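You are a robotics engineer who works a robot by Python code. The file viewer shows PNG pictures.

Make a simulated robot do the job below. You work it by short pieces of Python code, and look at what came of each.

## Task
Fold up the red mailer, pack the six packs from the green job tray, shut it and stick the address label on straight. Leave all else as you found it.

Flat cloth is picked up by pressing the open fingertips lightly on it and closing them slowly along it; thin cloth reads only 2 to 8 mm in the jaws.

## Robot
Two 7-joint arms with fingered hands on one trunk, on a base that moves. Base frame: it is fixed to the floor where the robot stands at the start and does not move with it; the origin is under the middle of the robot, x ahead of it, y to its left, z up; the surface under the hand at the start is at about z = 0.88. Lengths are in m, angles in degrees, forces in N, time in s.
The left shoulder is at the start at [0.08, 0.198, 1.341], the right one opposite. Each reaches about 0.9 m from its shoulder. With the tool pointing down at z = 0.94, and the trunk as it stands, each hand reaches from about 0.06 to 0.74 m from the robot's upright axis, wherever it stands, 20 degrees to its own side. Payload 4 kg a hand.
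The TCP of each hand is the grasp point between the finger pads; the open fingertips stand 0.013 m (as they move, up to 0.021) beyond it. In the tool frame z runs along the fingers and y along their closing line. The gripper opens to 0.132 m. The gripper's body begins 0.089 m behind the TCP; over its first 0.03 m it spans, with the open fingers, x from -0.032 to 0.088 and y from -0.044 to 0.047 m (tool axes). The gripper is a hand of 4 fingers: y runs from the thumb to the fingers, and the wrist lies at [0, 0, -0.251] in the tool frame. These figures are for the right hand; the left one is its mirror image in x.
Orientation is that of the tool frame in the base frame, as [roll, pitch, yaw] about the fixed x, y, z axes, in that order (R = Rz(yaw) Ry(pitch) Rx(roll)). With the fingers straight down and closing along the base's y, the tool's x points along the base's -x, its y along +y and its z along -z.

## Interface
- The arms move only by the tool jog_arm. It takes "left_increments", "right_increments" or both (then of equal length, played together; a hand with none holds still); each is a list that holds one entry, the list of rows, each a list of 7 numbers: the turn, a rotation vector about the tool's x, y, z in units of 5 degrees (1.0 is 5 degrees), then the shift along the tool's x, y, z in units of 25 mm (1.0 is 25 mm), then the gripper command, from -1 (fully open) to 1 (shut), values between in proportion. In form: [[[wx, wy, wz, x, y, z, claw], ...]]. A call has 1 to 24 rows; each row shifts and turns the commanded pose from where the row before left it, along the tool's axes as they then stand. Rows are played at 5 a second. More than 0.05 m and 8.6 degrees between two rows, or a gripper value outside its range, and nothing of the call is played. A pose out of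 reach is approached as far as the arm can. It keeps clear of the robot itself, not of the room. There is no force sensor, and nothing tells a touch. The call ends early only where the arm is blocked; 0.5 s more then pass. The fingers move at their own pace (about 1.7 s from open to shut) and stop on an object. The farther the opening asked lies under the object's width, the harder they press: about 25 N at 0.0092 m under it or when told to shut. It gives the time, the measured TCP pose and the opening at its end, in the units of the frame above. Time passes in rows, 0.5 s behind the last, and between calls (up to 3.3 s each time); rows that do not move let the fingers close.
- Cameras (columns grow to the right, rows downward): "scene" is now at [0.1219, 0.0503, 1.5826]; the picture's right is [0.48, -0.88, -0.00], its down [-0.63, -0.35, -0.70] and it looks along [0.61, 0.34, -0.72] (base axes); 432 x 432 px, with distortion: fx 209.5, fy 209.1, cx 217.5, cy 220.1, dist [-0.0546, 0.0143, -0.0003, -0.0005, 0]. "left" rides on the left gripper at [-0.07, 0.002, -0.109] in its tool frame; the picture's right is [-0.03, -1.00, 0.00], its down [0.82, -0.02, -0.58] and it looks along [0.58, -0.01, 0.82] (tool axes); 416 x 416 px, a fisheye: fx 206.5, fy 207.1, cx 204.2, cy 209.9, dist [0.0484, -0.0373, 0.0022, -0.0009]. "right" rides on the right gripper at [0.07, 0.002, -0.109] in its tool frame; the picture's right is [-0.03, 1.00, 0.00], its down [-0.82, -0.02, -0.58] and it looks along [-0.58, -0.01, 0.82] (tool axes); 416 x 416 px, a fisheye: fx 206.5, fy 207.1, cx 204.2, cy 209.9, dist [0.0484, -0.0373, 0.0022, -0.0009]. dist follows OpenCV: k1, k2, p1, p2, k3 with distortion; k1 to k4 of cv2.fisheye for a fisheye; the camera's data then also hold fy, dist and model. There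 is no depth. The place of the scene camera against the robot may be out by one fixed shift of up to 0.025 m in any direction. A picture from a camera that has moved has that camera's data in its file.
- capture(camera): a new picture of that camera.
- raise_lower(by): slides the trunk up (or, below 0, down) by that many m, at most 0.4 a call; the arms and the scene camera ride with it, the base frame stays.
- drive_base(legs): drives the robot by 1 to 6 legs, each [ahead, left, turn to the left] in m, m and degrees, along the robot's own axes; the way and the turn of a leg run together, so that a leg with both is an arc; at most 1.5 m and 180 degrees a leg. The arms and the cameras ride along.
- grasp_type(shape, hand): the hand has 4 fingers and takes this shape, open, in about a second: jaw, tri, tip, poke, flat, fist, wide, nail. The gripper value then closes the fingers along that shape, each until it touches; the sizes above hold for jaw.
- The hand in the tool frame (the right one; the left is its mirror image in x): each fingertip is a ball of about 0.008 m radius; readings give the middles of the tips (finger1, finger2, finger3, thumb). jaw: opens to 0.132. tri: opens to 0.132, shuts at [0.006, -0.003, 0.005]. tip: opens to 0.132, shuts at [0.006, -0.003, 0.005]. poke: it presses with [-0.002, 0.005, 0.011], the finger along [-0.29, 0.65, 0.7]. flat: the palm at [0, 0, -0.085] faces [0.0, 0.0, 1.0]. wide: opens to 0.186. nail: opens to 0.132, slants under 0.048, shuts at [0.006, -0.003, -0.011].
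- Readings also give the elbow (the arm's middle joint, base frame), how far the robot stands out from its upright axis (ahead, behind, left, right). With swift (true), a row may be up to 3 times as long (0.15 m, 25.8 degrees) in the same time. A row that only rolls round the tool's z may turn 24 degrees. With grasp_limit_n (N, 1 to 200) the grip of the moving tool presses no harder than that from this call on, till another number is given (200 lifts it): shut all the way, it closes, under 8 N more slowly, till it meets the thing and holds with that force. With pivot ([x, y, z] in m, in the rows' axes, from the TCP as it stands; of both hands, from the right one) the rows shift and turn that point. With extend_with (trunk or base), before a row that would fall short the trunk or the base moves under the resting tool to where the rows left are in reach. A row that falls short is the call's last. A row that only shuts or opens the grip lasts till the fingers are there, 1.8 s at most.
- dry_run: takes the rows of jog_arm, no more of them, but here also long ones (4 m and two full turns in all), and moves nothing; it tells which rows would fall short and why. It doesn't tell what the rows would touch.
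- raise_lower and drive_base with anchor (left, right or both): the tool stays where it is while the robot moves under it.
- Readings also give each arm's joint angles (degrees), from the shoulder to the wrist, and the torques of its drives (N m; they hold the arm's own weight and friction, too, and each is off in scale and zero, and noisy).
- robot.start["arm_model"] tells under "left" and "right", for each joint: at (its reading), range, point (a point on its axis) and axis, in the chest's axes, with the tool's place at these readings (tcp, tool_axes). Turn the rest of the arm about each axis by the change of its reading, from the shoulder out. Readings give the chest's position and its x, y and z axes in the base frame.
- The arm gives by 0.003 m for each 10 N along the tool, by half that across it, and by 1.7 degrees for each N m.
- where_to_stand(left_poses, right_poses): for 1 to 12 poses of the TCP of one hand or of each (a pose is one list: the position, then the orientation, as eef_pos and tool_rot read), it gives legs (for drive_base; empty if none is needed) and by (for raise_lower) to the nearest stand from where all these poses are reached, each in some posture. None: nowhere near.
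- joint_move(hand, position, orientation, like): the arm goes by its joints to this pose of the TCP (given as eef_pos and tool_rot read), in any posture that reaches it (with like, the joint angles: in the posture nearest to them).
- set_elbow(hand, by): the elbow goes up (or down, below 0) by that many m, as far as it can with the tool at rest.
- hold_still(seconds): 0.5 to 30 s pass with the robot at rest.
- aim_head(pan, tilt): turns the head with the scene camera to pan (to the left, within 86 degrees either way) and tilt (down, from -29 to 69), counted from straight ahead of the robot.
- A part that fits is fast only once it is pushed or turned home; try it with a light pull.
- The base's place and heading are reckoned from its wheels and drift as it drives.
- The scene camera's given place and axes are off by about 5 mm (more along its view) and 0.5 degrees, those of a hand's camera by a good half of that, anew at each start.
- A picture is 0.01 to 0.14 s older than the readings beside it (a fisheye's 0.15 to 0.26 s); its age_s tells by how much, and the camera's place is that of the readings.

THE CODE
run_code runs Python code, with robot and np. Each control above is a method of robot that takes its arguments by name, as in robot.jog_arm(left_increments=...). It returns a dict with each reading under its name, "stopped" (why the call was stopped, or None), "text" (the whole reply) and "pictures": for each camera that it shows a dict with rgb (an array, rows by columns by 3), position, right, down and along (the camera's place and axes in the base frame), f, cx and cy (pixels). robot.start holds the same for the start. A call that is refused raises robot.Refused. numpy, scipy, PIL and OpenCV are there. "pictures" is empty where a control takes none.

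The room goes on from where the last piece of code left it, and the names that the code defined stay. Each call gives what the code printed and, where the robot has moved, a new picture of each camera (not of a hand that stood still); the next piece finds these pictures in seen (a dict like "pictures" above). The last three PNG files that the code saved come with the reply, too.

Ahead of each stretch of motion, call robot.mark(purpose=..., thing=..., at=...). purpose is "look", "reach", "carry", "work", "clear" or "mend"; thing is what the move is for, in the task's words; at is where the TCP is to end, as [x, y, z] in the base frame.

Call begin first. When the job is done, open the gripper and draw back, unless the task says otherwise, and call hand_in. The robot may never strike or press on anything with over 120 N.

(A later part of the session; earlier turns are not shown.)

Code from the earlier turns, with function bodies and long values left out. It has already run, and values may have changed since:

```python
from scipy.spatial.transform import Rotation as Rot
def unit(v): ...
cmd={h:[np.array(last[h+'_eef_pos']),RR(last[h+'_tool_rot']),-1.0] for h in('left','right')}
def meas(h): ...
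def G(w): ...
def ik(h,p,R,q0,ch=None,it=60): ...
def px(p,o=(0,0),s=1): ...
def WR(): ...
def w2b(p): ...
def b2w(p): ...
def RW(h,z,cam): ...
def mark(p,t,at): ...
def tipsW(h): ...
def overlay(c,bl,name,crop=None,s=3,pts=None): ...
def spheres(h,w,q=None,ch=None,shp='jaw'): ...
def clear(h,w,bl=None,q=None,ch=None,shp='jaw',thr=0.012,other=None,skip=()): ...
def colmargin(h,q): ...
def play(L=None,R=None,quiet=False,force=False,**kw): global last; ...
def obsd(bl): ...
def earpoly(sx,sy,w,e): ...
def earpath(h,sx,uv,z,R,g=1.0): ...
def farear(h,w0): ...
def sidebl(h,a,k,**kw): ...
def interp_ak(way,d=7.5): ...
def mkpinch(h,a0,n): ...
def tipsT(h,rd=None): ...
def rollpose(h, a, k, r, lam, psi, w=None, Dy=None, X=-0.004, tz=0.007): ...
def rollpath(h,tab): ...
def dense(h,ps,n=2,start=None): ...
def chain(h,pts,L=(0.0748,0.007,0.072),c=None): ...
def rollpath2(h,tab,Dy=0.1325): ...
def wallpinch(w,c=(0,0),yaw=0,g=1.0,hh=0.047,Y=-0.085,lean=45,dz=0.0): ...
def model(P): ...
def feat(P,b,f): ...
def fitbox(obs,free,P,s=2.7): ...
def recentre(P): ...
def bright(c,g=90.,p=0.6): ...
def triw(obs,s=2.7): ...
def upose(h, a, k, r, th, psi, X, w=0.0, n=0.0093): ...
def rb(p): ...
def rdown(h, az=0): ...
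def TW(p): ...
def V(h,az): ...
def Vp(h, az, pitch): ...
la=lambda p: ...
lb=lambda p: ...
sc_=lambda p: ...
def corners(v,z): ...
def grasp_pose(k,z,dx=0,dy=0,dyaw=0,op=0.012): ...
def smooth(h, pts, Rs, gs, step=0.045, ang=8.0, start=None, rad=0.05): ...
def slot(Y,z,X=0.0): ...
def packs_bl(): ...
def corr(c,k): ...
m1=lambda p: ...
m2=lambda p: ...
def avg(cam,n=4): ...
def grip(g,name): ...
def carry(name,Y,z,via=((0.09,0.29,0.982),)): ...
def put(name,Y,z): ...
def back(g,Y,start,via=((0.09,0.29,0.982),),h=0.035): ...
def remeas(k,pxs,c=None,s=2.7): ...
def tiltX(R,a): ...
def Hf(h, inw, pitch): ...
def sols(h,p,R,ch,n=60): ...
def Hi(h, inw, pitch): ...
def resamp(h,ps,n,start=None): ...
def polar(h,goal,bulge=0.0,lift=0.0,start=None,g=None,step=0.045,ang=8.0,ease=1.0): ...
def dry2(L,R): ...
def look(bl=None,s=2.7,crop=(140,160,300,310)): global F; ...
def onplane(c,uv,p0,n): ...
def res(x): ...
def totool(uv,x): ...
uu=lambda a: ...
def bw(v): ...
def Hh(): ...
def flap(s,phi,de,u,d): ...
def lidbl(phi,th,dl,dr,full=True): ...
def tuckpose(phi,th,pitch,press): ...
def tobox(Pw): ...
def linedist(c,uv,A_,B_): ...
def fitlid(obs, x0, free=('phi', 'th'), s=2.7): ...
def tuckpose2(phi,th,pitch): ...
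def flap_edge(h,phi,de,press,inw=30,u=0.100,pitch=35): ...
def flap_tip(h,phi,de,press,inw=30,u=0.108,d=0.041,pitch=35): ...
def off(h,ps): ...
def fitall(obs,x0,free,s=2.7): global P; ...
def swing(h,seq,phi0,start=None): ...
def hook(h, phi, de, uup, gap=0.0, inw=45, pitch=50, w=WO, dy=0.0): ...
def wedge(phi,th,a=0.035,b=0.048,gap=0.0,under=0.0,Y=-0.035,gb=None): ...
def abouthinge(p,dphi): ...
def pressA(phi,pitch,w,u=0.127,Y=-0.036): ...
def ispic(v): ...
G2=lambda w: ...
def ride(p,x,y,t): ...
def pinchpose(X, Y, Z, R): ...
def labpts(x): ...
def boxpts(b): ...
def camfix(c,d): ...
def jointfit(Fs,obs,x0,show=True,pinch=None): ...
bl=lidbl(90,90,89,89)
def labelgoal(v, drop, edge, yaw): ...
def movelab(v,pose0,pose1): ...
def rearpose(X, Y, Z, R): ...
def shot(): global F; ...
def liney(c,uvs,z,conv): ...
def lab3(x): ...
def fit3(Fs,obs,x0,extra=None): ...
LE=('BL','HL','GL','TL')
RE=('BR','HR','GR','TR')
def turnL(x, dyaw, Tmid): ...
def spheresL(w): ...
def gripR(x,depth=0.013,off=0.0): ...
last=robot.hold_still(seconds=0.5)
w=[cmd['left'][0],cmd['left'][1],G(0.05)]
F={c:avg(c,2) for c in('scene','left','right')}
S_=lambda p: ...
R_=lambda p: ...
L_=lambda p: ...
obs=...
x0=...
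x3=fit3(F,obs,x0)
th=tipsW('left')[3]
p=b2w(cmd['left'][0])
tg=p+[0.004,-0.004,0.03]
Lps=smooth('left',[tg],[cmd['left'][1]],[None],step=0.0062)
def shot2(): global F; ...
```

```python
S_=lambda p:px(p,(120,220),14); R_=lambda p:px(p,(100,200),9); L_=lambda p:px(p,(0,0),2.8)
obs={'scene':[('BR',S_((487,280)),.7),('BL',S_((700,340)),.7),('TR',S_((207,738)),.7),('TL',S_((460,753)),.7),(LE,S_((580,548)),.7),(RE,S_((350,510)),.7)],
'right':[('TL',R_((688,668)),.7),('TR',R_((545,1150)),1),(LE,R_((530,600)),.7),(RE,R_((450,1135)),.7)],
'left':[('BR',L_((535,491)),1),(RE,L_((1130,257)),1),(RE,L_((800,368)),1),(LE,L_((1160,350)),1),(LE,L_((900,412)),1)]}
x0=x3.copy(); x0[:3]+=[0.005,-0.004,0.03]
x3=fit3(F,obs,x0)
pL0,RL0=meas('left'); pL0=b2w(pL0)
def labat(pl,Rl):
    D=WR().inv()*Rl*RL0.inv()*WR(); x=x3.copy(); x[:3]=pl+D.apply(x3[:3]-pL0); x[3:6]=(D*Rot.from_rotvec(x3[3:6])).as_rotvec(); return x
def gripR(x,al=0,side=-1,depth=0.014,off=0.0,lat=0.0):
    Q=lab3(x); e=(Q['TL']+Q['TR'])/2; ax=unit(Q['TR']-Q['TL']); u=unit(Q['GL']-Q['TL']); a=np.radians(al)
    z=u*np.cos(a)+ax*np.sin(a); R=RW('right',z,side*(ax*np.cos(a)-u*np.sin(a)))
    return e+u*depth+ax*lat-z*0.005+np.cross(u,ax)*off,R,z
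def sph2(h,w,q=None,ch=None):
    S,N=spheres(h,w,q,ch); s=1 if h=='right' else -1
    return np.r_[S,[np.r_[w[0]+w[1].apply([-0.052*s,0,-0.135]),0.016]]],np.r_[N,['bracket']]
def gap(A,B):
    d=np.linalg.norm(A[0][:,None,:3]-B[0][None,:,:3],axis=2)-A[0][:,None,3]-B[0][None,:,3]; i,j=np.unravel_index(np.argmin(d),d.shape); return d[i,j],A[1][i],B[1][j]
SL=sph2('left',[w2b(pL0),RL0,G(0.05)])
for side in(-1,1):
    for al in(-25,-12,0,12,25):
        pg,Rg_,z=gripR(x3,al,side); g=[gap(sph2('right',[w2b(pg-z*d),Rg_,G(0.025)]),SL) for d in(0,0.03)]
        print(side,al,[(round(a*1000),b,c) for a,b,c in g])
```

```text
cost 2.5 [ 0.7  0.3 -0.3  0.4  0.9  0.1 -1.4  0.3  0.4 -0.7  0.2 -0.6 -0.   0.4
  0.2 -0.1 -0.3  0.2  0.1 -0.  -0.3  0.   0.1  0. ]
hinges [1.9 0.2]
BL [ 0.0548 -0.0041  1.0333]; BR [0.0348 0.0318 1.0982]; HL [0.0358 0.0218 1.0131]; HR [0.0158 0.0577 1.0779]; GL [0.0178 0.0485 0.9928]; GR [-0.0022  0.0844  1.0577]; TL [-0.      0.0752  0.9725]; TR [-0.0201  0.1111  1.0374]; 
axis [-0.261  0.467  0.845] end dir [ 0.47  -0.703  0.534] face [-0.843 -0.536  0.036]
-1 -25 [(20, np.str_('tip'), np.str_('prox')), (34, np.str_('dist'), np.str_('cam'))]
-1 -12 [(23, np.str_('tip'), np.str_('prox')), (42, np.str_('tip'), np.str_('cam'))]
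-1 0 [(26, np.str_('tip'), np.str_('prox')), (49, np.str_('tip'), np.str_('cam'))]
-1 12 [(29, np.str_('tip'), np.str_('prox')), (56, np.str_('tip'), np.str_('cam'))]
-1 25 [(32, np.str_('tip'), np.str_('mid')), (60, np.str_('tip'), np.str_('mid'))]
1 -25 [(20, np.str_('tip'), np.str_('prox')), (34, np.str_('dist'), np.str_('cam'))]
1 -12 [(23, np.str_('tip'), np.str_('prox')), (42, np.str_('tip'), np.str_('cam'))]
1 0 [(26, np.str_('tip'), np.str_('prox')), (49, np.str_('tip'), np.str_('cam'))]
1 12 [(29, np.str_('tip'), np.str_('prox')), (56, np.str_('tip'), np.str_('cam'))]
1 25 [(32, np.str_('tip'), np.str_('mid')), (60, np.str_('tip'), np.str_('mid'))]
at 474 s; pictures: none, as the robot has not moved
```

```python
def poseL(dyaw,roll,pitch,T):
    D=Rot.from_euler('z',dyaw,degrees=True)*Rot.from_euler('x',pitch,degrees=True)*Rot.from_euler('y',roll,degrees=True)
    Rl=WR()*D*WR().inv()*RL0; x=labat(pL0,Rl); Q=lab3(x); pl=pL0+np.array(T)-(Q['TL']+Q['TR'])/2
    return pl,Rl,labat(pl,Rl)
def track(h,ps,q):
    Q=[];bad=0
    for w in ps:
        q,e,a=ik(h,w[0],w[1],q); Q.append(q); bad=max(bad,e+a*0.002)
    return np.array(Q),bad
qL0=np.array(last['left_joint angles']); qR0=np.array(last['right_joint angles'])
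out=[]
for dyaw in(15,25,35):
  for roll in(45,60,75):
    for T in[(-0.03,0.0,1.06),(0.0,-0.02,1.07)]:
        pl,Rl,xn=poseL(dyaw,roll,0,T)
        Lps=smooth('left',[pl],[Rl],[None],step=0.02,ang=6); QL,b1=track('left',Lps,qL0)
        pg,Rg_,z=gripR(xn,0,-1)
        Rps=smooth('right',[pg-z*0.045,pg],[Rg_,Rg_],[G2(0.025),None],step=0.03,rad=0.01); QR,b2=track('right',Rps,qR0)
        A=sph2('left',Lps[-1],QL[-1]); g=min([gap(sph2('right',w,q),A) for w,q in zip(Rps[-3:],QR[-3:])])
        Q=lab3(xn); low=min(p[2] for p in Q.values())
        print(dyaw,roll,T,np.round(pl,3),'z',np.round(z,2),'qL',np.round(QL[-1]).astype(int),'col %.3f'%colmargin('left',QL[-1]),'qR',np.round(QR[-1]).astype(int),'bad %.3f %.3f'%(b1,b2),'gap',round(g[0]*1000),g[1],g[2],clear('left',Lps[-1],bl,QL[-1]),clear('right',Rps[-1],bl,QR[-1]))
```

```text
15 45 (-0.03, 0.0, 1.06) [ 0.091 -0.036  1.075] z [ 0.87 -0.5   0.05] qL [ 23 -16  67  38 116 -99 -27] col 0.076 qR [-70   7  11  76 -62 -99 -13] bad 0.000 0.000 gap -19 wrist elbow [] []
15 45 (0.0, -0.02, 1.07) [ 0.121 -0.056  1.085] z [ 0.87 -0.5   0.05] qL [ 20  -8  64  34 114 -96 -28] col 0.095 qR [-65   8  11  77 -64 -92 -17] bad 0.000 0.000 gap -13 wrist elbow [] []
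15 60 (-0.03, 0.0, 1.06) [ 0.091 -0.035  1.047] z [ 0.86 -0.5  -0.14] qL [  23  -13   64   31  118 -101  -18] col 0.087 qR [ -70    4   18   79  -49 -102  -30] bad 0.000 0.000 gap -59 wrist elbow [] []
15 60 (0.0, -0.02, 1.07) [ 0.121 -0.055  1.057] z [ 0.86 -0.5  -0.14] qL [ 21  -5  61  27 117 -97 -19] col 0.105 qR [-65   5  19  80 -50 -96 -35] bad 0.000 0.000 gap -48 wrist elbow [] []
15 75 (-0.03, 0.0, 1.06) [ 0.085 -0.037  1.019] z [ 0.8  -0.51 -0.32] qL [  23  -11   62   26  120 -102   -8] col 0.093 qR [ -69    4   25   78  -35 -109  -44] bad 0.000 0.000 gap -77 wrist elbow [] []
15 75 (0.0, -0.02, 1.07) [ 0.115 -0.057  1.029] z [ 0.8  -0.51 -0.32] qL [ 20  -3  58  22 119 -98  -9] col 0.111 qR [ -64    6   25   78  -36 -104  -49] bad 0.000 0.000 gap -62 wrist elbow [] []
25 45 (-0.03, 0.0, 1.06) [ 0.095 -0.014  1.075] z [ 0.94 -0.34  0.05] qL [ 25 -26  71  46 112 -89 -30] col 0.048 qR [-69   0  11  86 -66 -84 -20] bad 0.000 0.000 gap 2 wrist elbow [] []
25 45 (0.0, -0.02, 1.07) [ 0.125 -0.034  1.085] z [ 0.94 -0.34  0.05] qL [ 22 -19  69  41 109 -85 -30] col 0.066 qR [-63   1  11  86 -67 -77 -25] bad 0.000 0.000 gap 13 wrist elbow [] []
25 60 (-0.03, 0.0, 1.06) [ 0.096 -0.014  1.047] z [ 0.93 -0.34 -0.14] qL [ 25 -23  69  39 114 -90 -20] col 0.057 qR [-68  -3  19  88 -51 -88 -40] bad 0.000 0.000 gap -26 wrist elbow [] []
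25 60 (0.0, -0.02, 1.07) [ 0.126 -0.034  1.057] z [ 0.93 -0.34 -0.14] qL [ 22 -16  66  35 113 -86 -21] col 0.076 qR [-63  -2  19  89 -51 -82 -46] bad 0.000 0.000 gap -11 wrist elbow [] []
25 75 (-0.03, 0.0, 1.06) [ 0.089 -0.017  1.019] z [ 0.87 -0.37 -0.32] qL [ 25 -21  67  32 117 -91 -11] col 0.062 qR [-68  -3  25  87 -37 -97 -55] bad 0.000 0.000 gap -35 wrist elbow [] []
25 75 (0.0, -0.02, 1.07) [ 0.119 -0.037  1.029] z [ 0.87 -0.37 -0.32] qL [ 22 -14  65  29 116 -87 -12] col 0.081 qR [-62  -1  25  87 -37 -92 -61] bad 0.000 0.000 gap -17 wrist elbow [] []
35 45 (-0.03, 0.0, 1.06) [0.096 0.008 1.075] z [ 0.98 -0.17  0.05] qL [ 26 -36  74  53 107 -78 -33] col 0.021 qR [-66  -6  10  94 -70 -68 -27] bad 0.000 0.000 gap 28 tip prox [] []
35 45 (0.0, -0.02, 1.07) [ 0.126 -0.012  1.085] z [ 0.98 -0.17  0.05] qL [ 22 -30  73  49 104 -73 -32] col 0.037 qR [-60  -5  10  95 -69 -61 -32] bad 0.000 0.000 gap 28 tip prox [] []
35 60 (-0.03, 0.0, 1.06) [0.096 0.008 1.047] z [ 0.97 -0.18 -0.14] qL [ 27 -34  72  46 111 -79 -24] col 0.028 qR [-66  -9  18  96 -52 -73 -51] bad 0.000 0.000 gap 17 wrist elbow [] []
35 60 (0.0, -0.02, 1.07) [ 0.126 -0.012  1.057] z [ 0.97 -0.18 -0.14] qL [ 23 -27  71  42 109 -74 -24] col 0.044 qR [-60  -8  18  96 -50 -67 -57] bad 0.000 0.000 gap 28 tip prox [] []
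35 75 (-0.03, 0.0, 1.06) [0.09  0.004 1.019] z [ 0.93 -0.21 -0.32] qL [ 26 -32  71  39 114 -80 -15] col 0.033 qR [-65  -9  25  95 -36 -84 -67] bad 0.000 0.000 gap 10 wrist elbow [] []
35 75 (0.0, -0.02, 1.07) [ 0.12  -0.016  1.029] z [ 0.93 -0.21 -0.32] qL [ 23 -25  70  36 113 -75 -15] col 0.049 qR [-59  -7  25  95 -34 -80 -73] bad 0.000 0.000 gap 28 tip prox [] []
at 474 s; pictures: none, as the robot has not moved
```

```python
pl,Rl,xn=poseL(35,55,0,(0.01,-0.03,1.07))
Lps=smooth('left',[pl],[Rl],[None],step=0.015,ang=4.5); QL,b1=track('left',Lps,qL0)
pg,Rg_,z=gripR(xn,0,-1); pre=pg-z*0.05
Rps=smooth('right',[b2w(cmd['right'][0])+[-0.01,0.01,0.035],pre],[None,Rg_],[G2(0.028),None],step=0.02,ang=5,rad=0.02); QR,b2=track('right',Rps,qR0)
n=max(len(Lps),len(Rps)); print(len(Lps),len(Rps),b1,b2,np.round(pl,3),np.round(pre,3))
def labsph(x):
    Q=lab3(x); pts=[Q[a+'L']+(Q[a+'R']-Q[a+'L'])*t for a in'BHGT' for t in(0,.25,.5,.75,1)]; return np.c_[[w2b(p) for p in pts],np.zeros(20)],np.array(['label']*20)
for i in range(n):
    il,ir=min(i,len(Lps)-1),min(i,len(Rps)-1); wr=[Rps[ir][0],Rps[ir][1],G(0.028)]
    A=sph2('left',Lps[il],QL[il]); B=sph2('right',wr,QR[ir]); x=labat(b2w(Lps[il][0]),Lps[il][1]); g=gap(B,A); g2=gap(B,labsph(x))
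    print(i,np.round(QL[il]).astype(int),np.round(QR[ir]).astype(int),round(g[0]*1000),g[1],g[2],'| label',round(g2[0]*1000),'low %.3f'%min(p[2] for p in lab3(x).values()),clear('left',Lps[il],bl,QL[il]),clear('right',wr,bl,QR[ir]))
Lps+=[Lps[-1]]*(n-len(Lps)); Rps+=[Rps[-1]]*(n-len(Rps)); t=dry2(Lps,Rps)
```

```text
15 15 3.307323708293162e-06 1.6595435868243644e-05 [ 0.137 -0.021  1.066] [-0.03  -0.023  1.073]
0 [  32  -10   61   40  131 -125  -54] [ -43  -22   40  106   20 -108 -122] 113 dist tip | label 107 low 0.972 [] []
1 [  31  -11   61   40  129 -122  -53] [ -44  -24   38  109   16 -103 -120] 113 tip tip | label 107 low 0.973 [] []
2 [  31  -12   61   41  128 -118  -52] [ -46  -25   37  112   12  -99 -117] 113 tip tip | label 107 low 0.976 [] []
3 [  31  -13   62   41  126 -114  -51] [ -47  -26   35  114    8  -94 -115] 114 tip tip | label 107 low 0.979 [] []
4 [  30  -14   62   41  125 -110  -49] [ -49  -27   34  115    3  -90 -111] 114 tip tip | label 102 low 0.983 [] []
5 [  29  -15   62   41  123 -107  -48] [ -51  -27   32  116   -2  -85 -107] 113 tip tip | label 89 low 0.987 [] []
6 [  29  -16   63   41  122 -103  -46] [ -53  -27   30  115   -8  -81 -103] 112 tip dist | label 77 low 0.992 [] []
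7 [ 28 -17  64  42 120 -99 -44] [-54 -26  29 115 -14 -77 -97] 109 tip dist | label 63 low 0.997 [] []
8 [ 27 -18  64  42 118 -95 -42] [-56 -25  27 114 -20 -74 -91] 106 tip cam | label 51 low 1.002 [] []
9 [ 26 -20  65  42 117 -91 -40] [-58 -24  25 113 -26 -71 -85] 96 tip cam | label 40 low 1.009 [] []
10 [ 25 -21  66  42 115 -87 -38] [-59 -22  23 111 -33 -70 -78] 86 tip cam | label 32 low 1.015 [] []
11 [ 24 -22  67  42 113 -84 -36] [-61 -20  21 109 -39 -69 -71] 77 wrist elbow | label 26 low 1.022 [] []
12 [ 23 -23  68  42 111 -80 -33] [-62 -18  19 107 -45 -68 -63] 64 wrist elbow | label 25 low 1.029 [] []
13 [ 22 -24  69  42 109 -76 -30] [-63 -15  18 105 -50 -69 -55] 52 wrist elbow | label 28 low 1.032 [] []
14 [ 21 -25  71  42 107 -72 -27] [-64 -12  16 102 -56 -70 -47] 41 wrist elbow | label 34 low 1.033 [] []
['every row is in reach', 'left fingertips at the last pose, as now bent (base frame): [[0.733, 0.434, 1.102], [0.715, 0.414, 1.078], [0.75, 0.443, 1.03], [0.767, 0.464, 1.055]]']
at 474 s; pictures: scene
```

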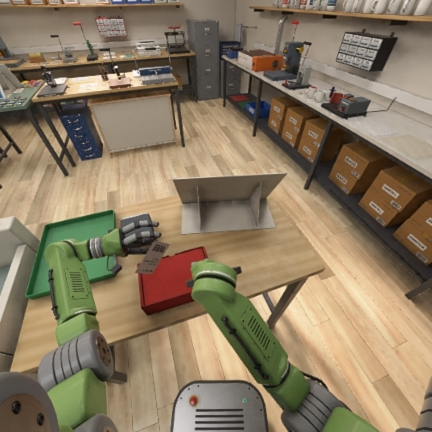

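```python
mark('mend','address label',pre)
play(Lps,Rps,force=True)
F={c:avg(c,2) for c in('scene','left','right')}
xp=labat(b2w(meas('left')[0]),meas('left')[1]); Q=lab3(xp); labl={'a':np.array([Q[k] for k in('BL','BR','TR','TL')])}
overlay(F['left'],labl,'a.png',None,2.8)
overlay(F['scene'],labl,'b.png',(140,200,230,290),12)
overlay(F['right'],labl,'c.png',None,2.8)
print(last['right_fingertips'])
```

```text
left W [ 0.1382 -0.0203  1.0657] err [ 1.4  1.1 -0.6] rot [ 0.2 -0.1 -0. ] w 0.0505 q [ 21 -25  71  42 107 -72 -28] pushes [-1.2  1.4  0.9]
right W [-0.0268 -0.0221  1.0725] err [ 3.5  0.9 -0.7] rot [-0.2  0.  -0.1] w 0.0264 q [-64 -12  16 101 -56 -70 -47] pushes [-0.3 -0.3 -0.5]
t 477.7 chestW [-0.505  0.004  1.378] stopped None
[[0.0172, 0.0217, 0.0062], [-0.0181, 0.0225, 0.005], [-0.0184, -0.0218, 0.0047], [0.0185, -0.0218, 0.005]]
at 478 s; pictures: scene, right, left, a.png, b.png, c.png
```

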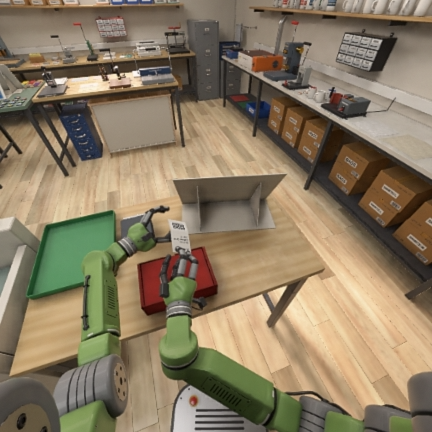

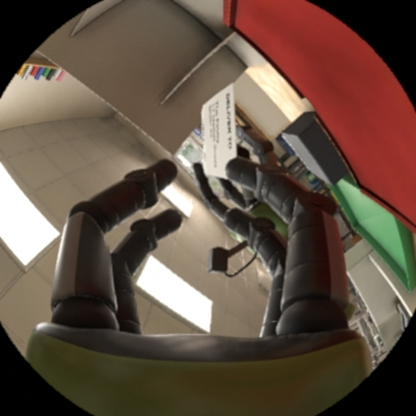

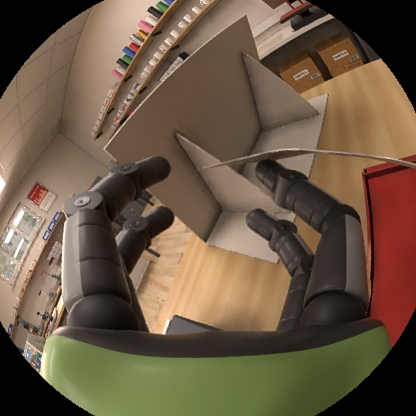

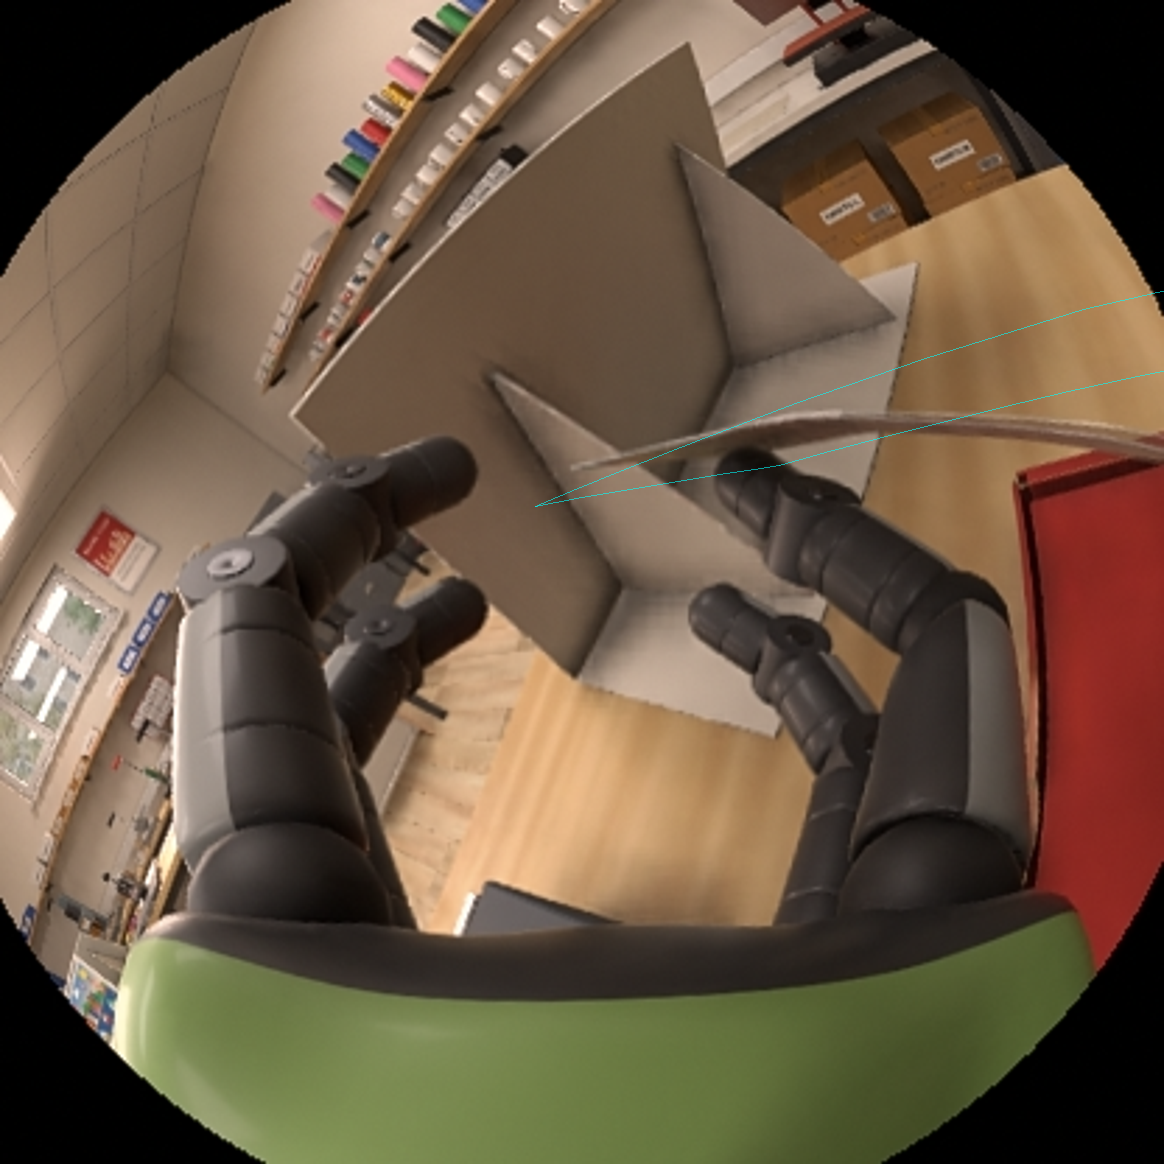

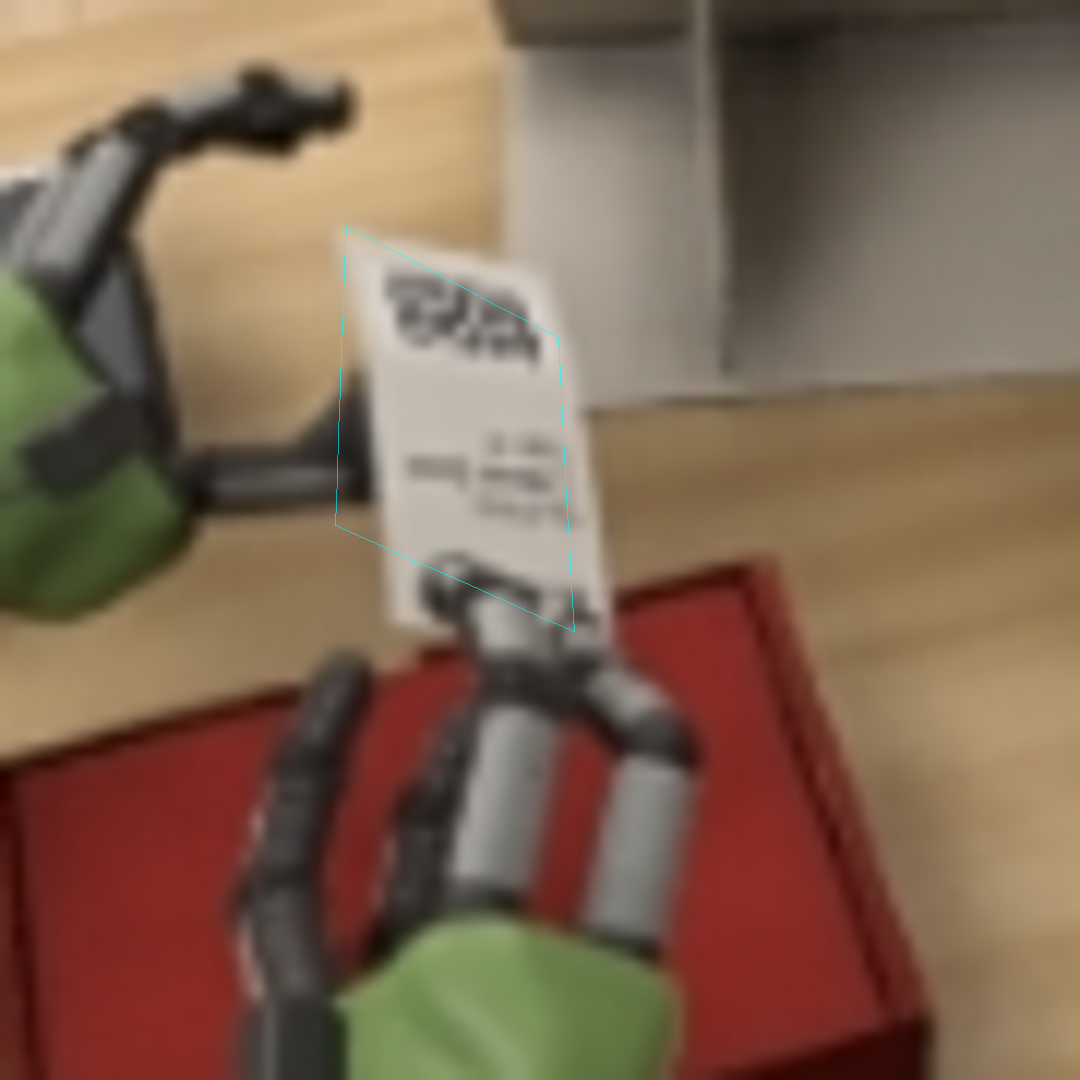

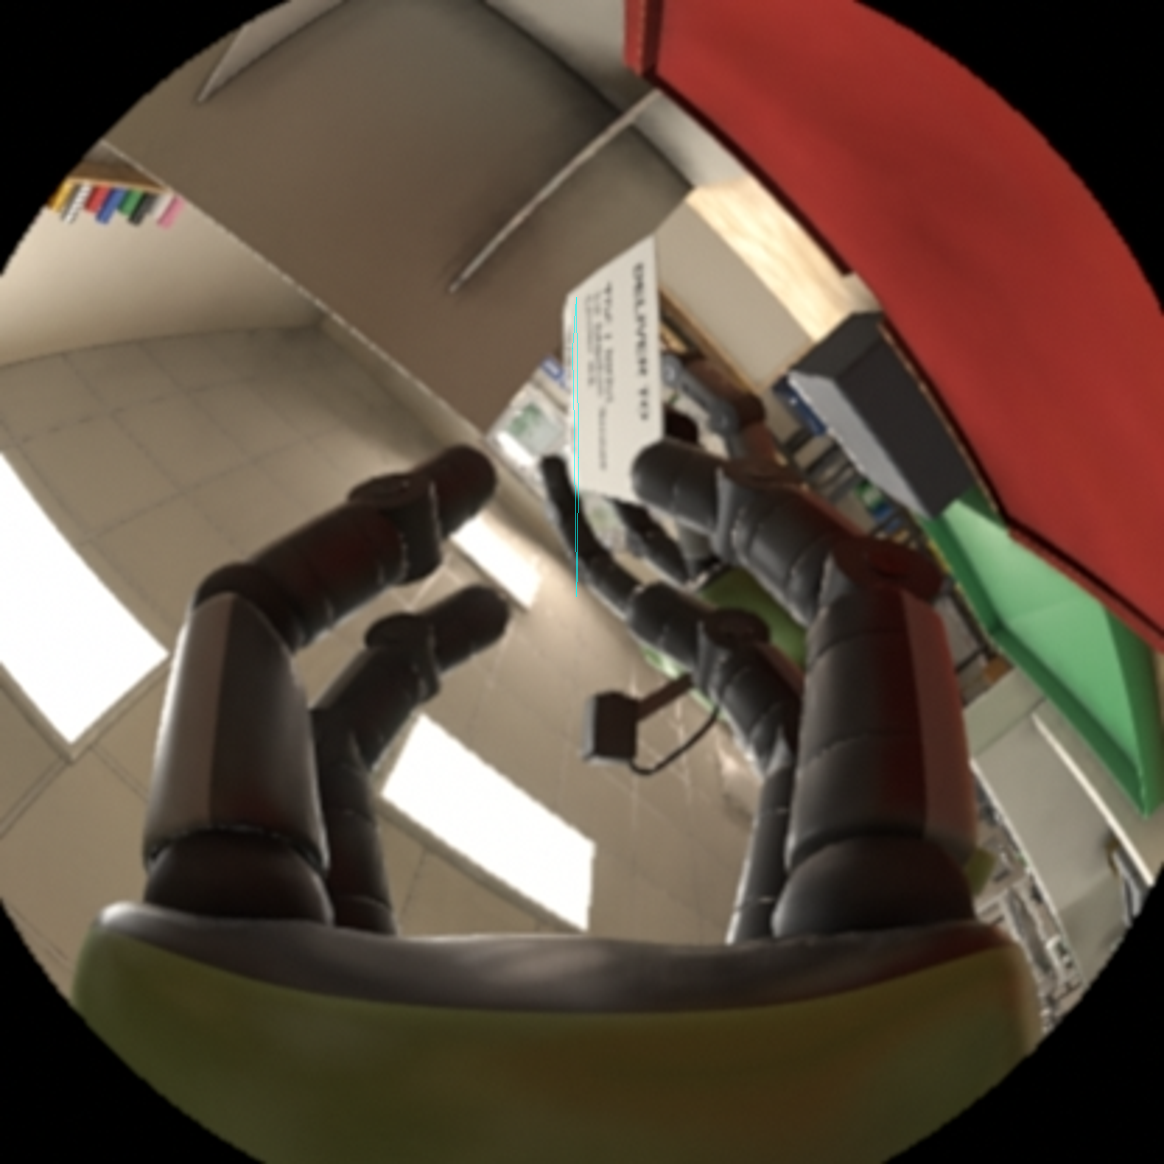

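```python
overlay(F['right'],None,'c.png',(180,70,270,200),9)
```

```text
at 478 s; pictures: c.png
```

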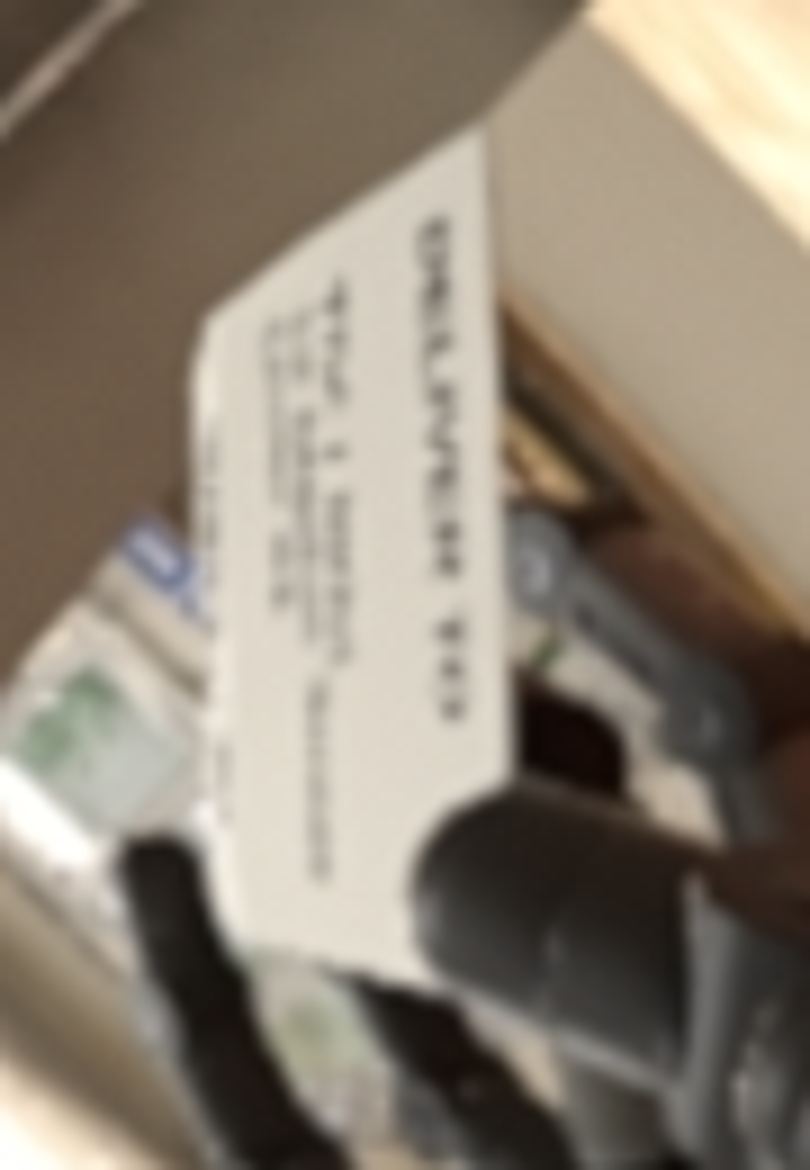

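```python
S_=lambda p:px(p,(140,200),12); R_=lambda p:px(p,(180,70),9); L_=lambda p:px(p,(0,0),2.8)
obs={'scene':[('BR',S_((337,226)),.7),('BL',S_((545,268)),.7),('TR',S_((390,626)),.7),('TL',S_((613,648)),1.2),(LE,S_((592,480)),.7),(RE,S_((372,450)),.7)],
'right':[('TL',R_((482,125)),.7),(('TL','TR'),R_((517,770)),.7),(('TL','TR'),R_((503,450)),.7),(LE,R_((300,245)),.7),('HL',R_((207,320)),2),(RE,R_((410,985)),.7),('HR',R_((238,945)),2),(('BL','BR'),R_((195,500)),1.5)],
'left':[('BR',L_((570,467)),1.5),(RE,L_((1160,448)),4),(RE,L_((850,415)),2)]}
x4=fit3(F,obs,xp)
pg,Rg_,z=gripR(x4,0,-1); print(np.round(pg,4),np.round(z,3),'turn',np.round(np.degrees((cmd['right'][1].inv()*Rg_).as_rotvec()),1))
Q=lab3(x4); pR,RR_=meas('right')
for k in('TL','TR','GL','GR'): print(k,np.round(RR_.inv().apply(w2b(Q[k])-pR),4))
```

```text
cost 3.1 [-0.5  1.2  0.   0.8 -0.4  0.7 -0.4 -0.5 -0.2 -0.4  0.3  0.1  0.5  0.1
 -0.5  0.   0.1 -0.  -0.1 -0.2 -0.3 -0.5 -0.4  1.   0.1  0.4  0.2]
hinges [12.  6.]
BL [ 0.1256 -0.0729  1.0437]; BR [ 0.1122 -0.0164  1.094 ]; HL [ 0.0886 -0.0743  1.0354]; HR [ 0.0752 -0.0178  1.0857]; GL [ 0.0534 -0.0704  1.0216]; GR [ 0.04   -0.0139  1.0718]; TL [ 0.0198 -0.0638  1.0052]; TR [ 0.0064 -0.0072  1.0554]; 
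axis [-0.175  0.736  0.654] end dir [ 0.885 -0.174  0.432] face [-0.431 -0.655  0.621]
[ 0.021  -0.0371  1.0342] [ 0.885 -0.174  0.432] turn [ 22.  -20.6   1.8]
TL [0.0676 0.022  0.0581]
TR [-0.0043  0.0247  0.0313]
GL [0.0548 0.0079 0.091 ]
GR [-0.0171  0.0105  0.0642]
at 478 s; pictures: none, as the robot has not moved
```

```python
x3=x4.copy(); pL0,RL0=meas('left'); pL0=b2w(pL0)
qL0=np.array(last['left_joint angles']); qR0=np.array(last['right_joint angles'])
pl,Rl,xn=poseL(2,30,0,(0.012,-0.022,1.078))
def creep(x,deg,bend=0):
    # label turned in its plane about the thumb, free end toward -ax
    R=Rot.from_rotvec(x[3:6]); c=x[:3]+R.apply([-0.0146,-0.0046,0]); D=Rot.from_rotvec(R.apply([0,0,1])*np.radians(deg)); y=x.copy(); y[:3]=c+D.apply(x[:3]-c); y[3:6]=(D*R).as_rotvec(); y[6]+=np.radians(bend); return y
xc=creep(xn,7,3); print({k:np.round(v,3) for k,v in lab3(xn).items() if k[0]=='T'},{k:np.round(v,3) for k,v in lab3(xc).items() if k[0]=='T'})
pg,Rg_,z=gripR(xc,0,-1); pre=pg-z*0.036; print(np.round(pl,3),np.round(pre,3),np.round(z,2),'turn',np.round(np.degrees((cmd['right'][1].inv()*Rg_).as_rotvec()),1))
Lps=smooth('left',[pl],[Rl],[None],step=0.015,ang=5.5); QL,b1=track('left',Lps,qL0)
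Rps=smooth('right',[pre],[Rg_],[G2(0.036)],step=0.006,ang=3); QR,b2=track('right',Rps,qR0)
n=max(len(Lps),len(Rps)); print(len(Lps),len(Rps),b1,b2)
for i in range(n):
    il,ir=min(i,len(Lps)-1),min(i,len(Rps)-1); wr=[Rps[ir][0],Rps[ir][1],G(0.036)]
    A=sph2('left',Lps[il],QL[il]); B=sph2('right',wr,QR[ir]); x=labat(b2w(Lps[il][0]),Lps[il][1]); g=gap(B,A); g2=gap(B,labsph(x))
    print(i,np.round(QL[il]).astype(int),'%.3f'%colmargin('left',QL[il]),np.round(QR[ir]).astype(int),round(g[0]*1000),g[1],g[2],'| label',round(g2[0]*1000),'low %.3f'%min(p[2] for p in lab3(x).values()),clear('left',Lps[il],bl,QL[il]),clear('right',wr,bl,QR[ir]))
wg=[w2b(pg),Rg_,G(0.03)]; qg=ik('right',wg[0],wg[1],QR[-1])[0]; print('at grip',gap(sph2('right',wg,qg),A),clear('right',wg,bl,qg,thr=0.02))
```

```text
{'TL': array([ 0.006, -0.05 ,  1.053]), 'TR': array([0.018, 0.006, 1.103])} {'TL': array([ 0.009, -0.056,  1.041]), 'TR': array([ 0.012, -0.   ,  1.094])}
[ 0.137 -0.002  1.046] [-0.016 -0.026  1.066] [ 0.99 -0.09  0.05] turn [ 2.  -8.4 -1.2]
6 3 8.135599438649518e-06 1.6609637479552554e-05
0 [ 22 -26  73  41 104 -73 -21] 0.046 [-63 -13  15 101 -61 -65 -45] 54 wrist elbow | label 16 low 1.013 [] []
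1 [ 22 -26  75  40 101 -74 -15] 0.046 [-62 -13  14 100 -66 -60 -43] 61 tip prox | label 14 low 1.021 [] []
2 [ 22 -26  77  38  98 -75  -8] 0.046 [-60 -12  12  99 -71 -56 -41] 58 tip prox | label 18 low 1.029 [] []
3 [ 23 -26  79  36  96 -77  -2] 0.047 [-60 -12  12  99 -71 -56 -41] 60 tip mid | label 21 low 1.037 [] []
4 [ 23 -25  80  34  94 -79   4] 0.049 [-60 -12  12  99 -71 -56 -41] 60 tip mid | label 24 low 1.035 [] []
5 [ 23 -24  82  32  92 -81  10] 0.053 [-60 -12  12  99 -71 -56 -41] 62 tip mid | label 21 low 1.033 [] []
at grip (np.float64(0.028057803747777253), np.str_('tip'), np.str_('mid')) []
at 478 s; pictures: none, as the robot has not moved
```

```python
Rps=smooth('right',[pre],[Rg_],[G2(0.036)],step=0.006,ang=1.5); print(len(Rps))
n=max(len(Lps),len(Rps)); Lps+=[Lps[-1]]*(n-len(Lps)); Rps+=[Rps[-1]]*(n-len(Rps)); t=dry2(Lps,Rps)
if 'every row' in t:
    mark('mend','address label',pg)
    play(Lps,Rps,force=True)
    F={c:last['pictures'][c] if c in last['pictures'] else avg(c,1) for c in('scene','left','right')}; print(list(last['pictures']))
    Q=lab3(xc); labl={'a':np.array([Q[k] for k in('BL','BR','HR','GR','TR','TL','GL','HL')])}
    overlay(F['left'],labl,'a.png',None,2.8)
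    overlay(F['scene'],labl,'b.png',(140,200,230,290),12)
    overlay(F['right'],labl,'c.png',(150,80,280,250),7)
```

```text
6
['every row is in reach', 'left fingertips at the last pose, as now bent (base frame): [[0.721, 0.411, 1.071], [0.719, 0.394, 1.039], [0.77, 0.429, 1.018], [0.772, 0.446, 1.05]]']
left W [ 0.1393 -0.0016  1.0446] err [ 1.8  0.7 -1.5] rot [ 0.2  0.2 -0.1] w 0.0503 q [ 23 -24  81  33  92 -81  11] pushes [-0.6  0.5  0.3]
right W [-0.0133 -0.0243  1.0644] err [ 3.1  1.4 -1.7] rot [-0.4  0.2  0.2] w 0.0342 q [-60 -12  12  99 -71 -55 -41] pushes [ 1.6  1.  -0.5]
t 480.0 chestW [-0.505  0.003  1.378] stopped None
[]
at 480 s; pictures: scene, right, left, a.png, b.png, c.png
```

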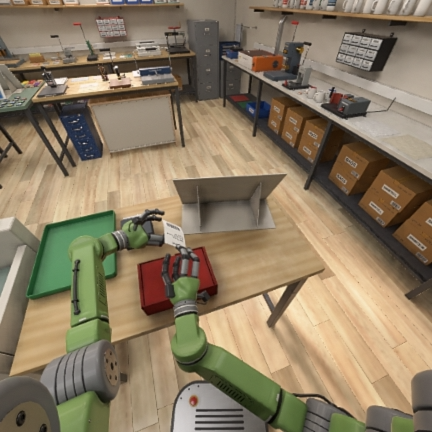

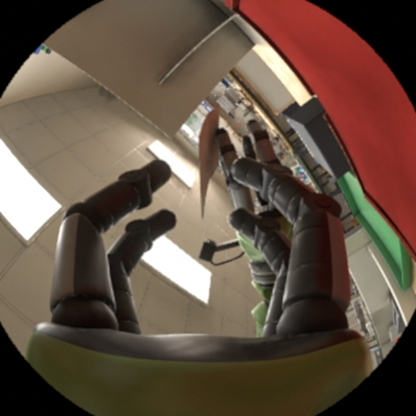

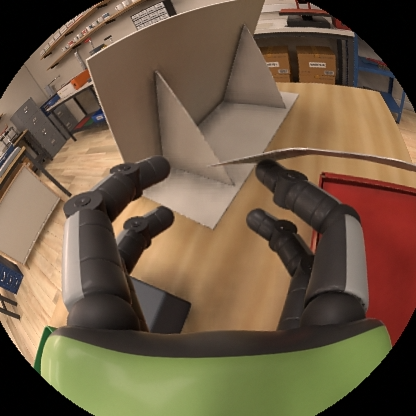

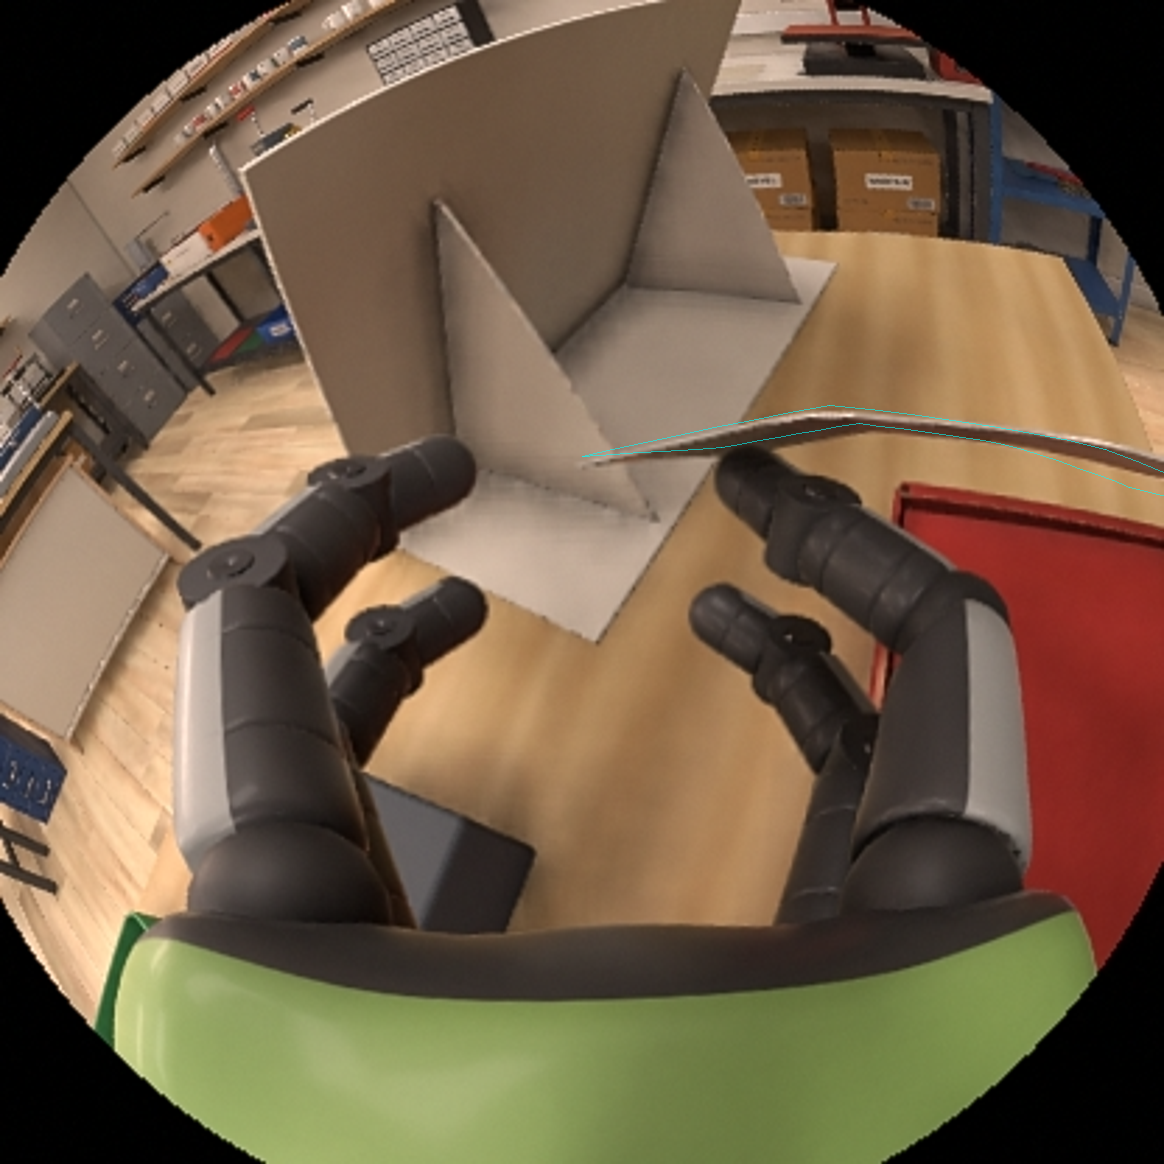

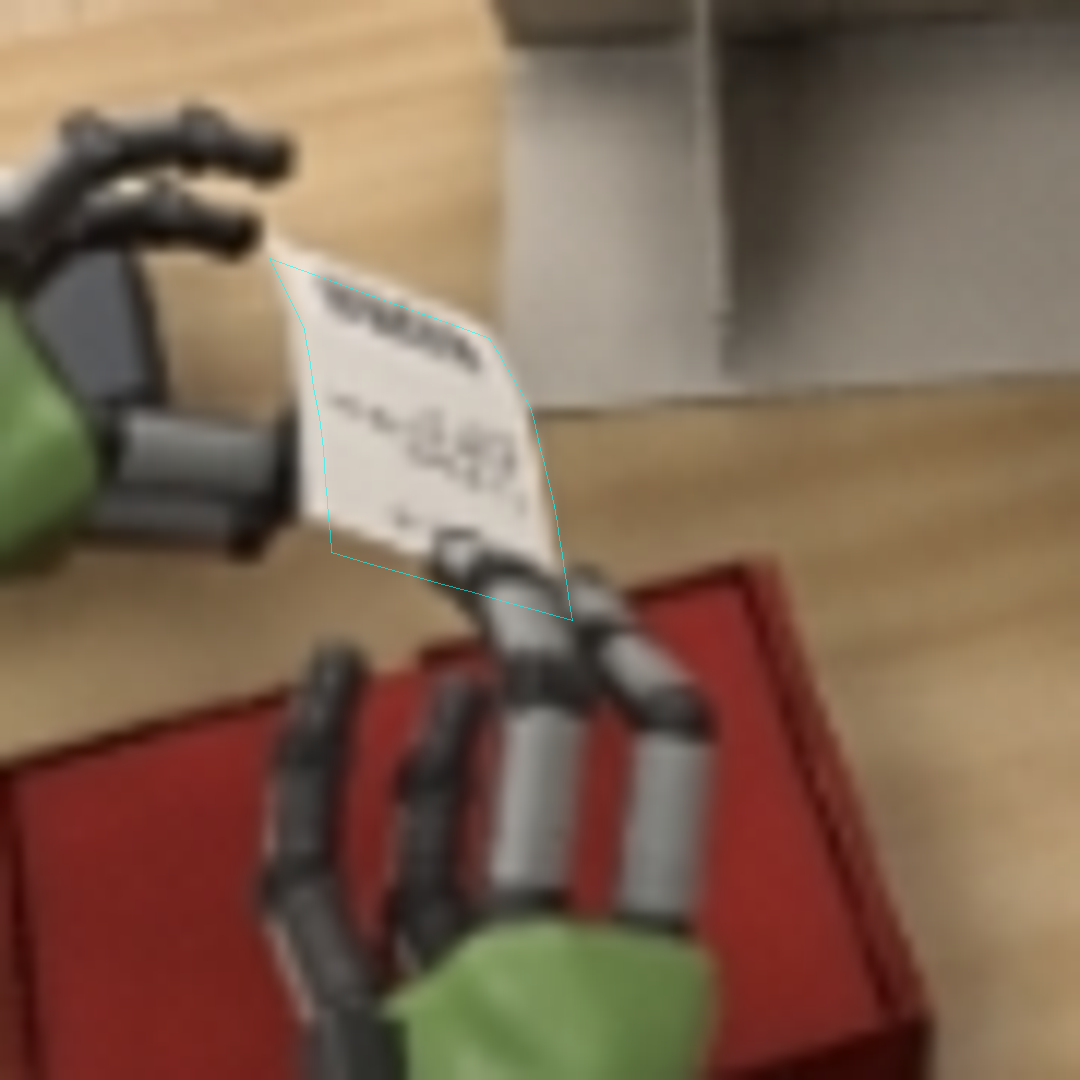

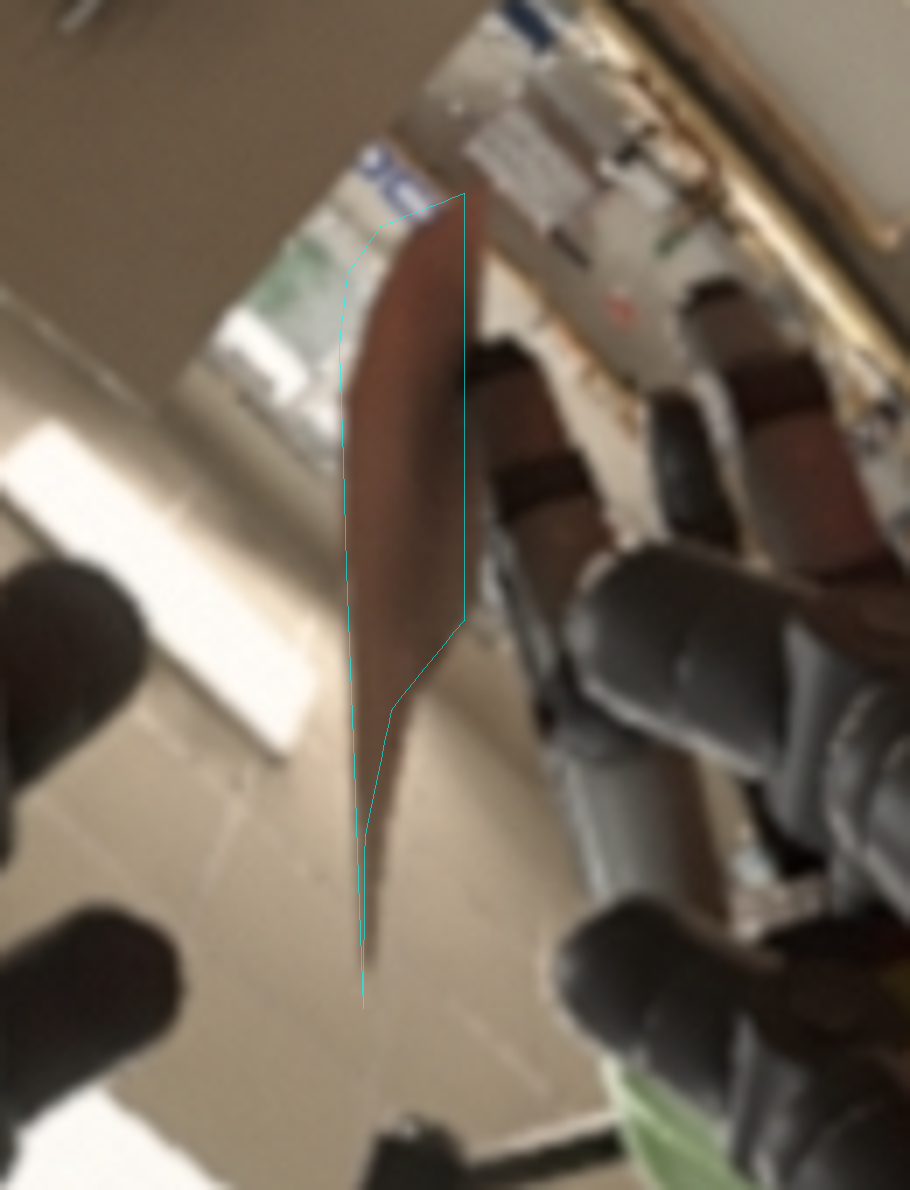

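```python
S_=lambda p:px(p,(140,200),12); R_=lambda p:px(p,(150,80),7)
obs={'scene':[('BR',S_((255,228)),.7),('BL',S_((492,330)),.9),('TR',S_((302,515)),.7),(('TL','TR'),S_((420,555)),.7),(LE,S_((551,530)),.7),(RE,S_((297,400)),.7)],
'right':[('TR',R_((370,975)),1),(('TL','TR'),R_((343,500)),.7),('BL',R_((478,165)),1.5),(('BL','BR'),R_((482,300)),1),(RE,R_((412,705)),1),(LE,R_((378,290)),1)],
'left':[('BR',L_((583,465)),1.5),(RE,L_((1160,455)),4),(RE,L_((850,412)),2)]}
x5=fit3(F,obs,xc)
Q=lab3(x5); pR,RR_=meas('right')
for k in('TL','TR','GL','GR'): print(k,np.round(RR_.inv().apply(w2b(Q[k])-pR),4))
```

```text
cost 11.2 [ 1.8  0.5  0.2 -0.4  1.3 -0.5  0.8 -0.1 -1.  -0.8  1.5 -0.6  0.3  0.5
  0.2  1.8  0.8 -0.7  0.3  2.4  0.9  0.6 -0. ]
hinges [18.3 -0.6]
BL [ 0.1228 -0.0551  1.0299]; BR [0.1304 0.0006 1.0823]; HL [ 0.0866 -0.0601  1.0405]; HR [ 0.0943 -0.0044  1.0928]; GL [ 0.0488 -0.0567  1.0424]; GR [ 0.0565 -0.001   1.0947]; TL [ 0.011  -0.0535  1.0446]; TR [0.0187 0.0022 1.0969]; 
axis [0.099 0.725 0.681] end dir [ 0.995 -0.082 -0.057] face [-0.015 -0.683  0.73 ]
TL [ 0.0341 -0.0031  0.0258]
TR [-0.0425 -0.003   0.031 ]
GL [ 0.0367 -0.0002  0.0637]
GR [-0.04   -0.0001  0.0688]
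at 480 s; pictures: none, as the robot has not moved
```

```python
p0,Rc=cmd['right'][0],cmd['right'][1]
Rps=[[p0+Rc.apply([0,-0.001*t,0.038*t]),Rc,g] for t,g in[(0.27,cmd['right'][2]),(0.55,cmd['right'][2]),(0.82,G2(0.024)),(1,G2(0.016))]]
Rps+=[[Rps[-1][0],Rc,1.0]]*2
mark('mend','address label',b2w(Rps[-1][0]))
play(None,Rps)
F={c:avg(c,2) for c in('scene','left','right')}
overlay(F['left'],None,'a.png',None,2.5)
overlay(F['scene'],None,'b.png',(140,200,230,290),12)
overlay(F['right'],None,'c.png',(130,70,300,270),6)
print(last['right_fingertips'])
```

```text
right W [ 0.025  -0.0275  1.0674] err [ 3.7  2.2 -1.2] rot [-0.2  0.4  0.2] w 0.0 q [-55  -8  12  94 -71 -50 -44] pushes [-1.9  0.8  0.9]
t 482.8 chestW [-0.505  0.004  1.378] stopped None
[[0.0184, 0.006, 0.0049], [-0.0182, 0.0034, 0.0037], [-0.0181, -0.006, 0.0047], [0.0176, -0.0041, 0.0045]]
at 483 s; pictures: scene, right, a.png, b.png, c.png
```

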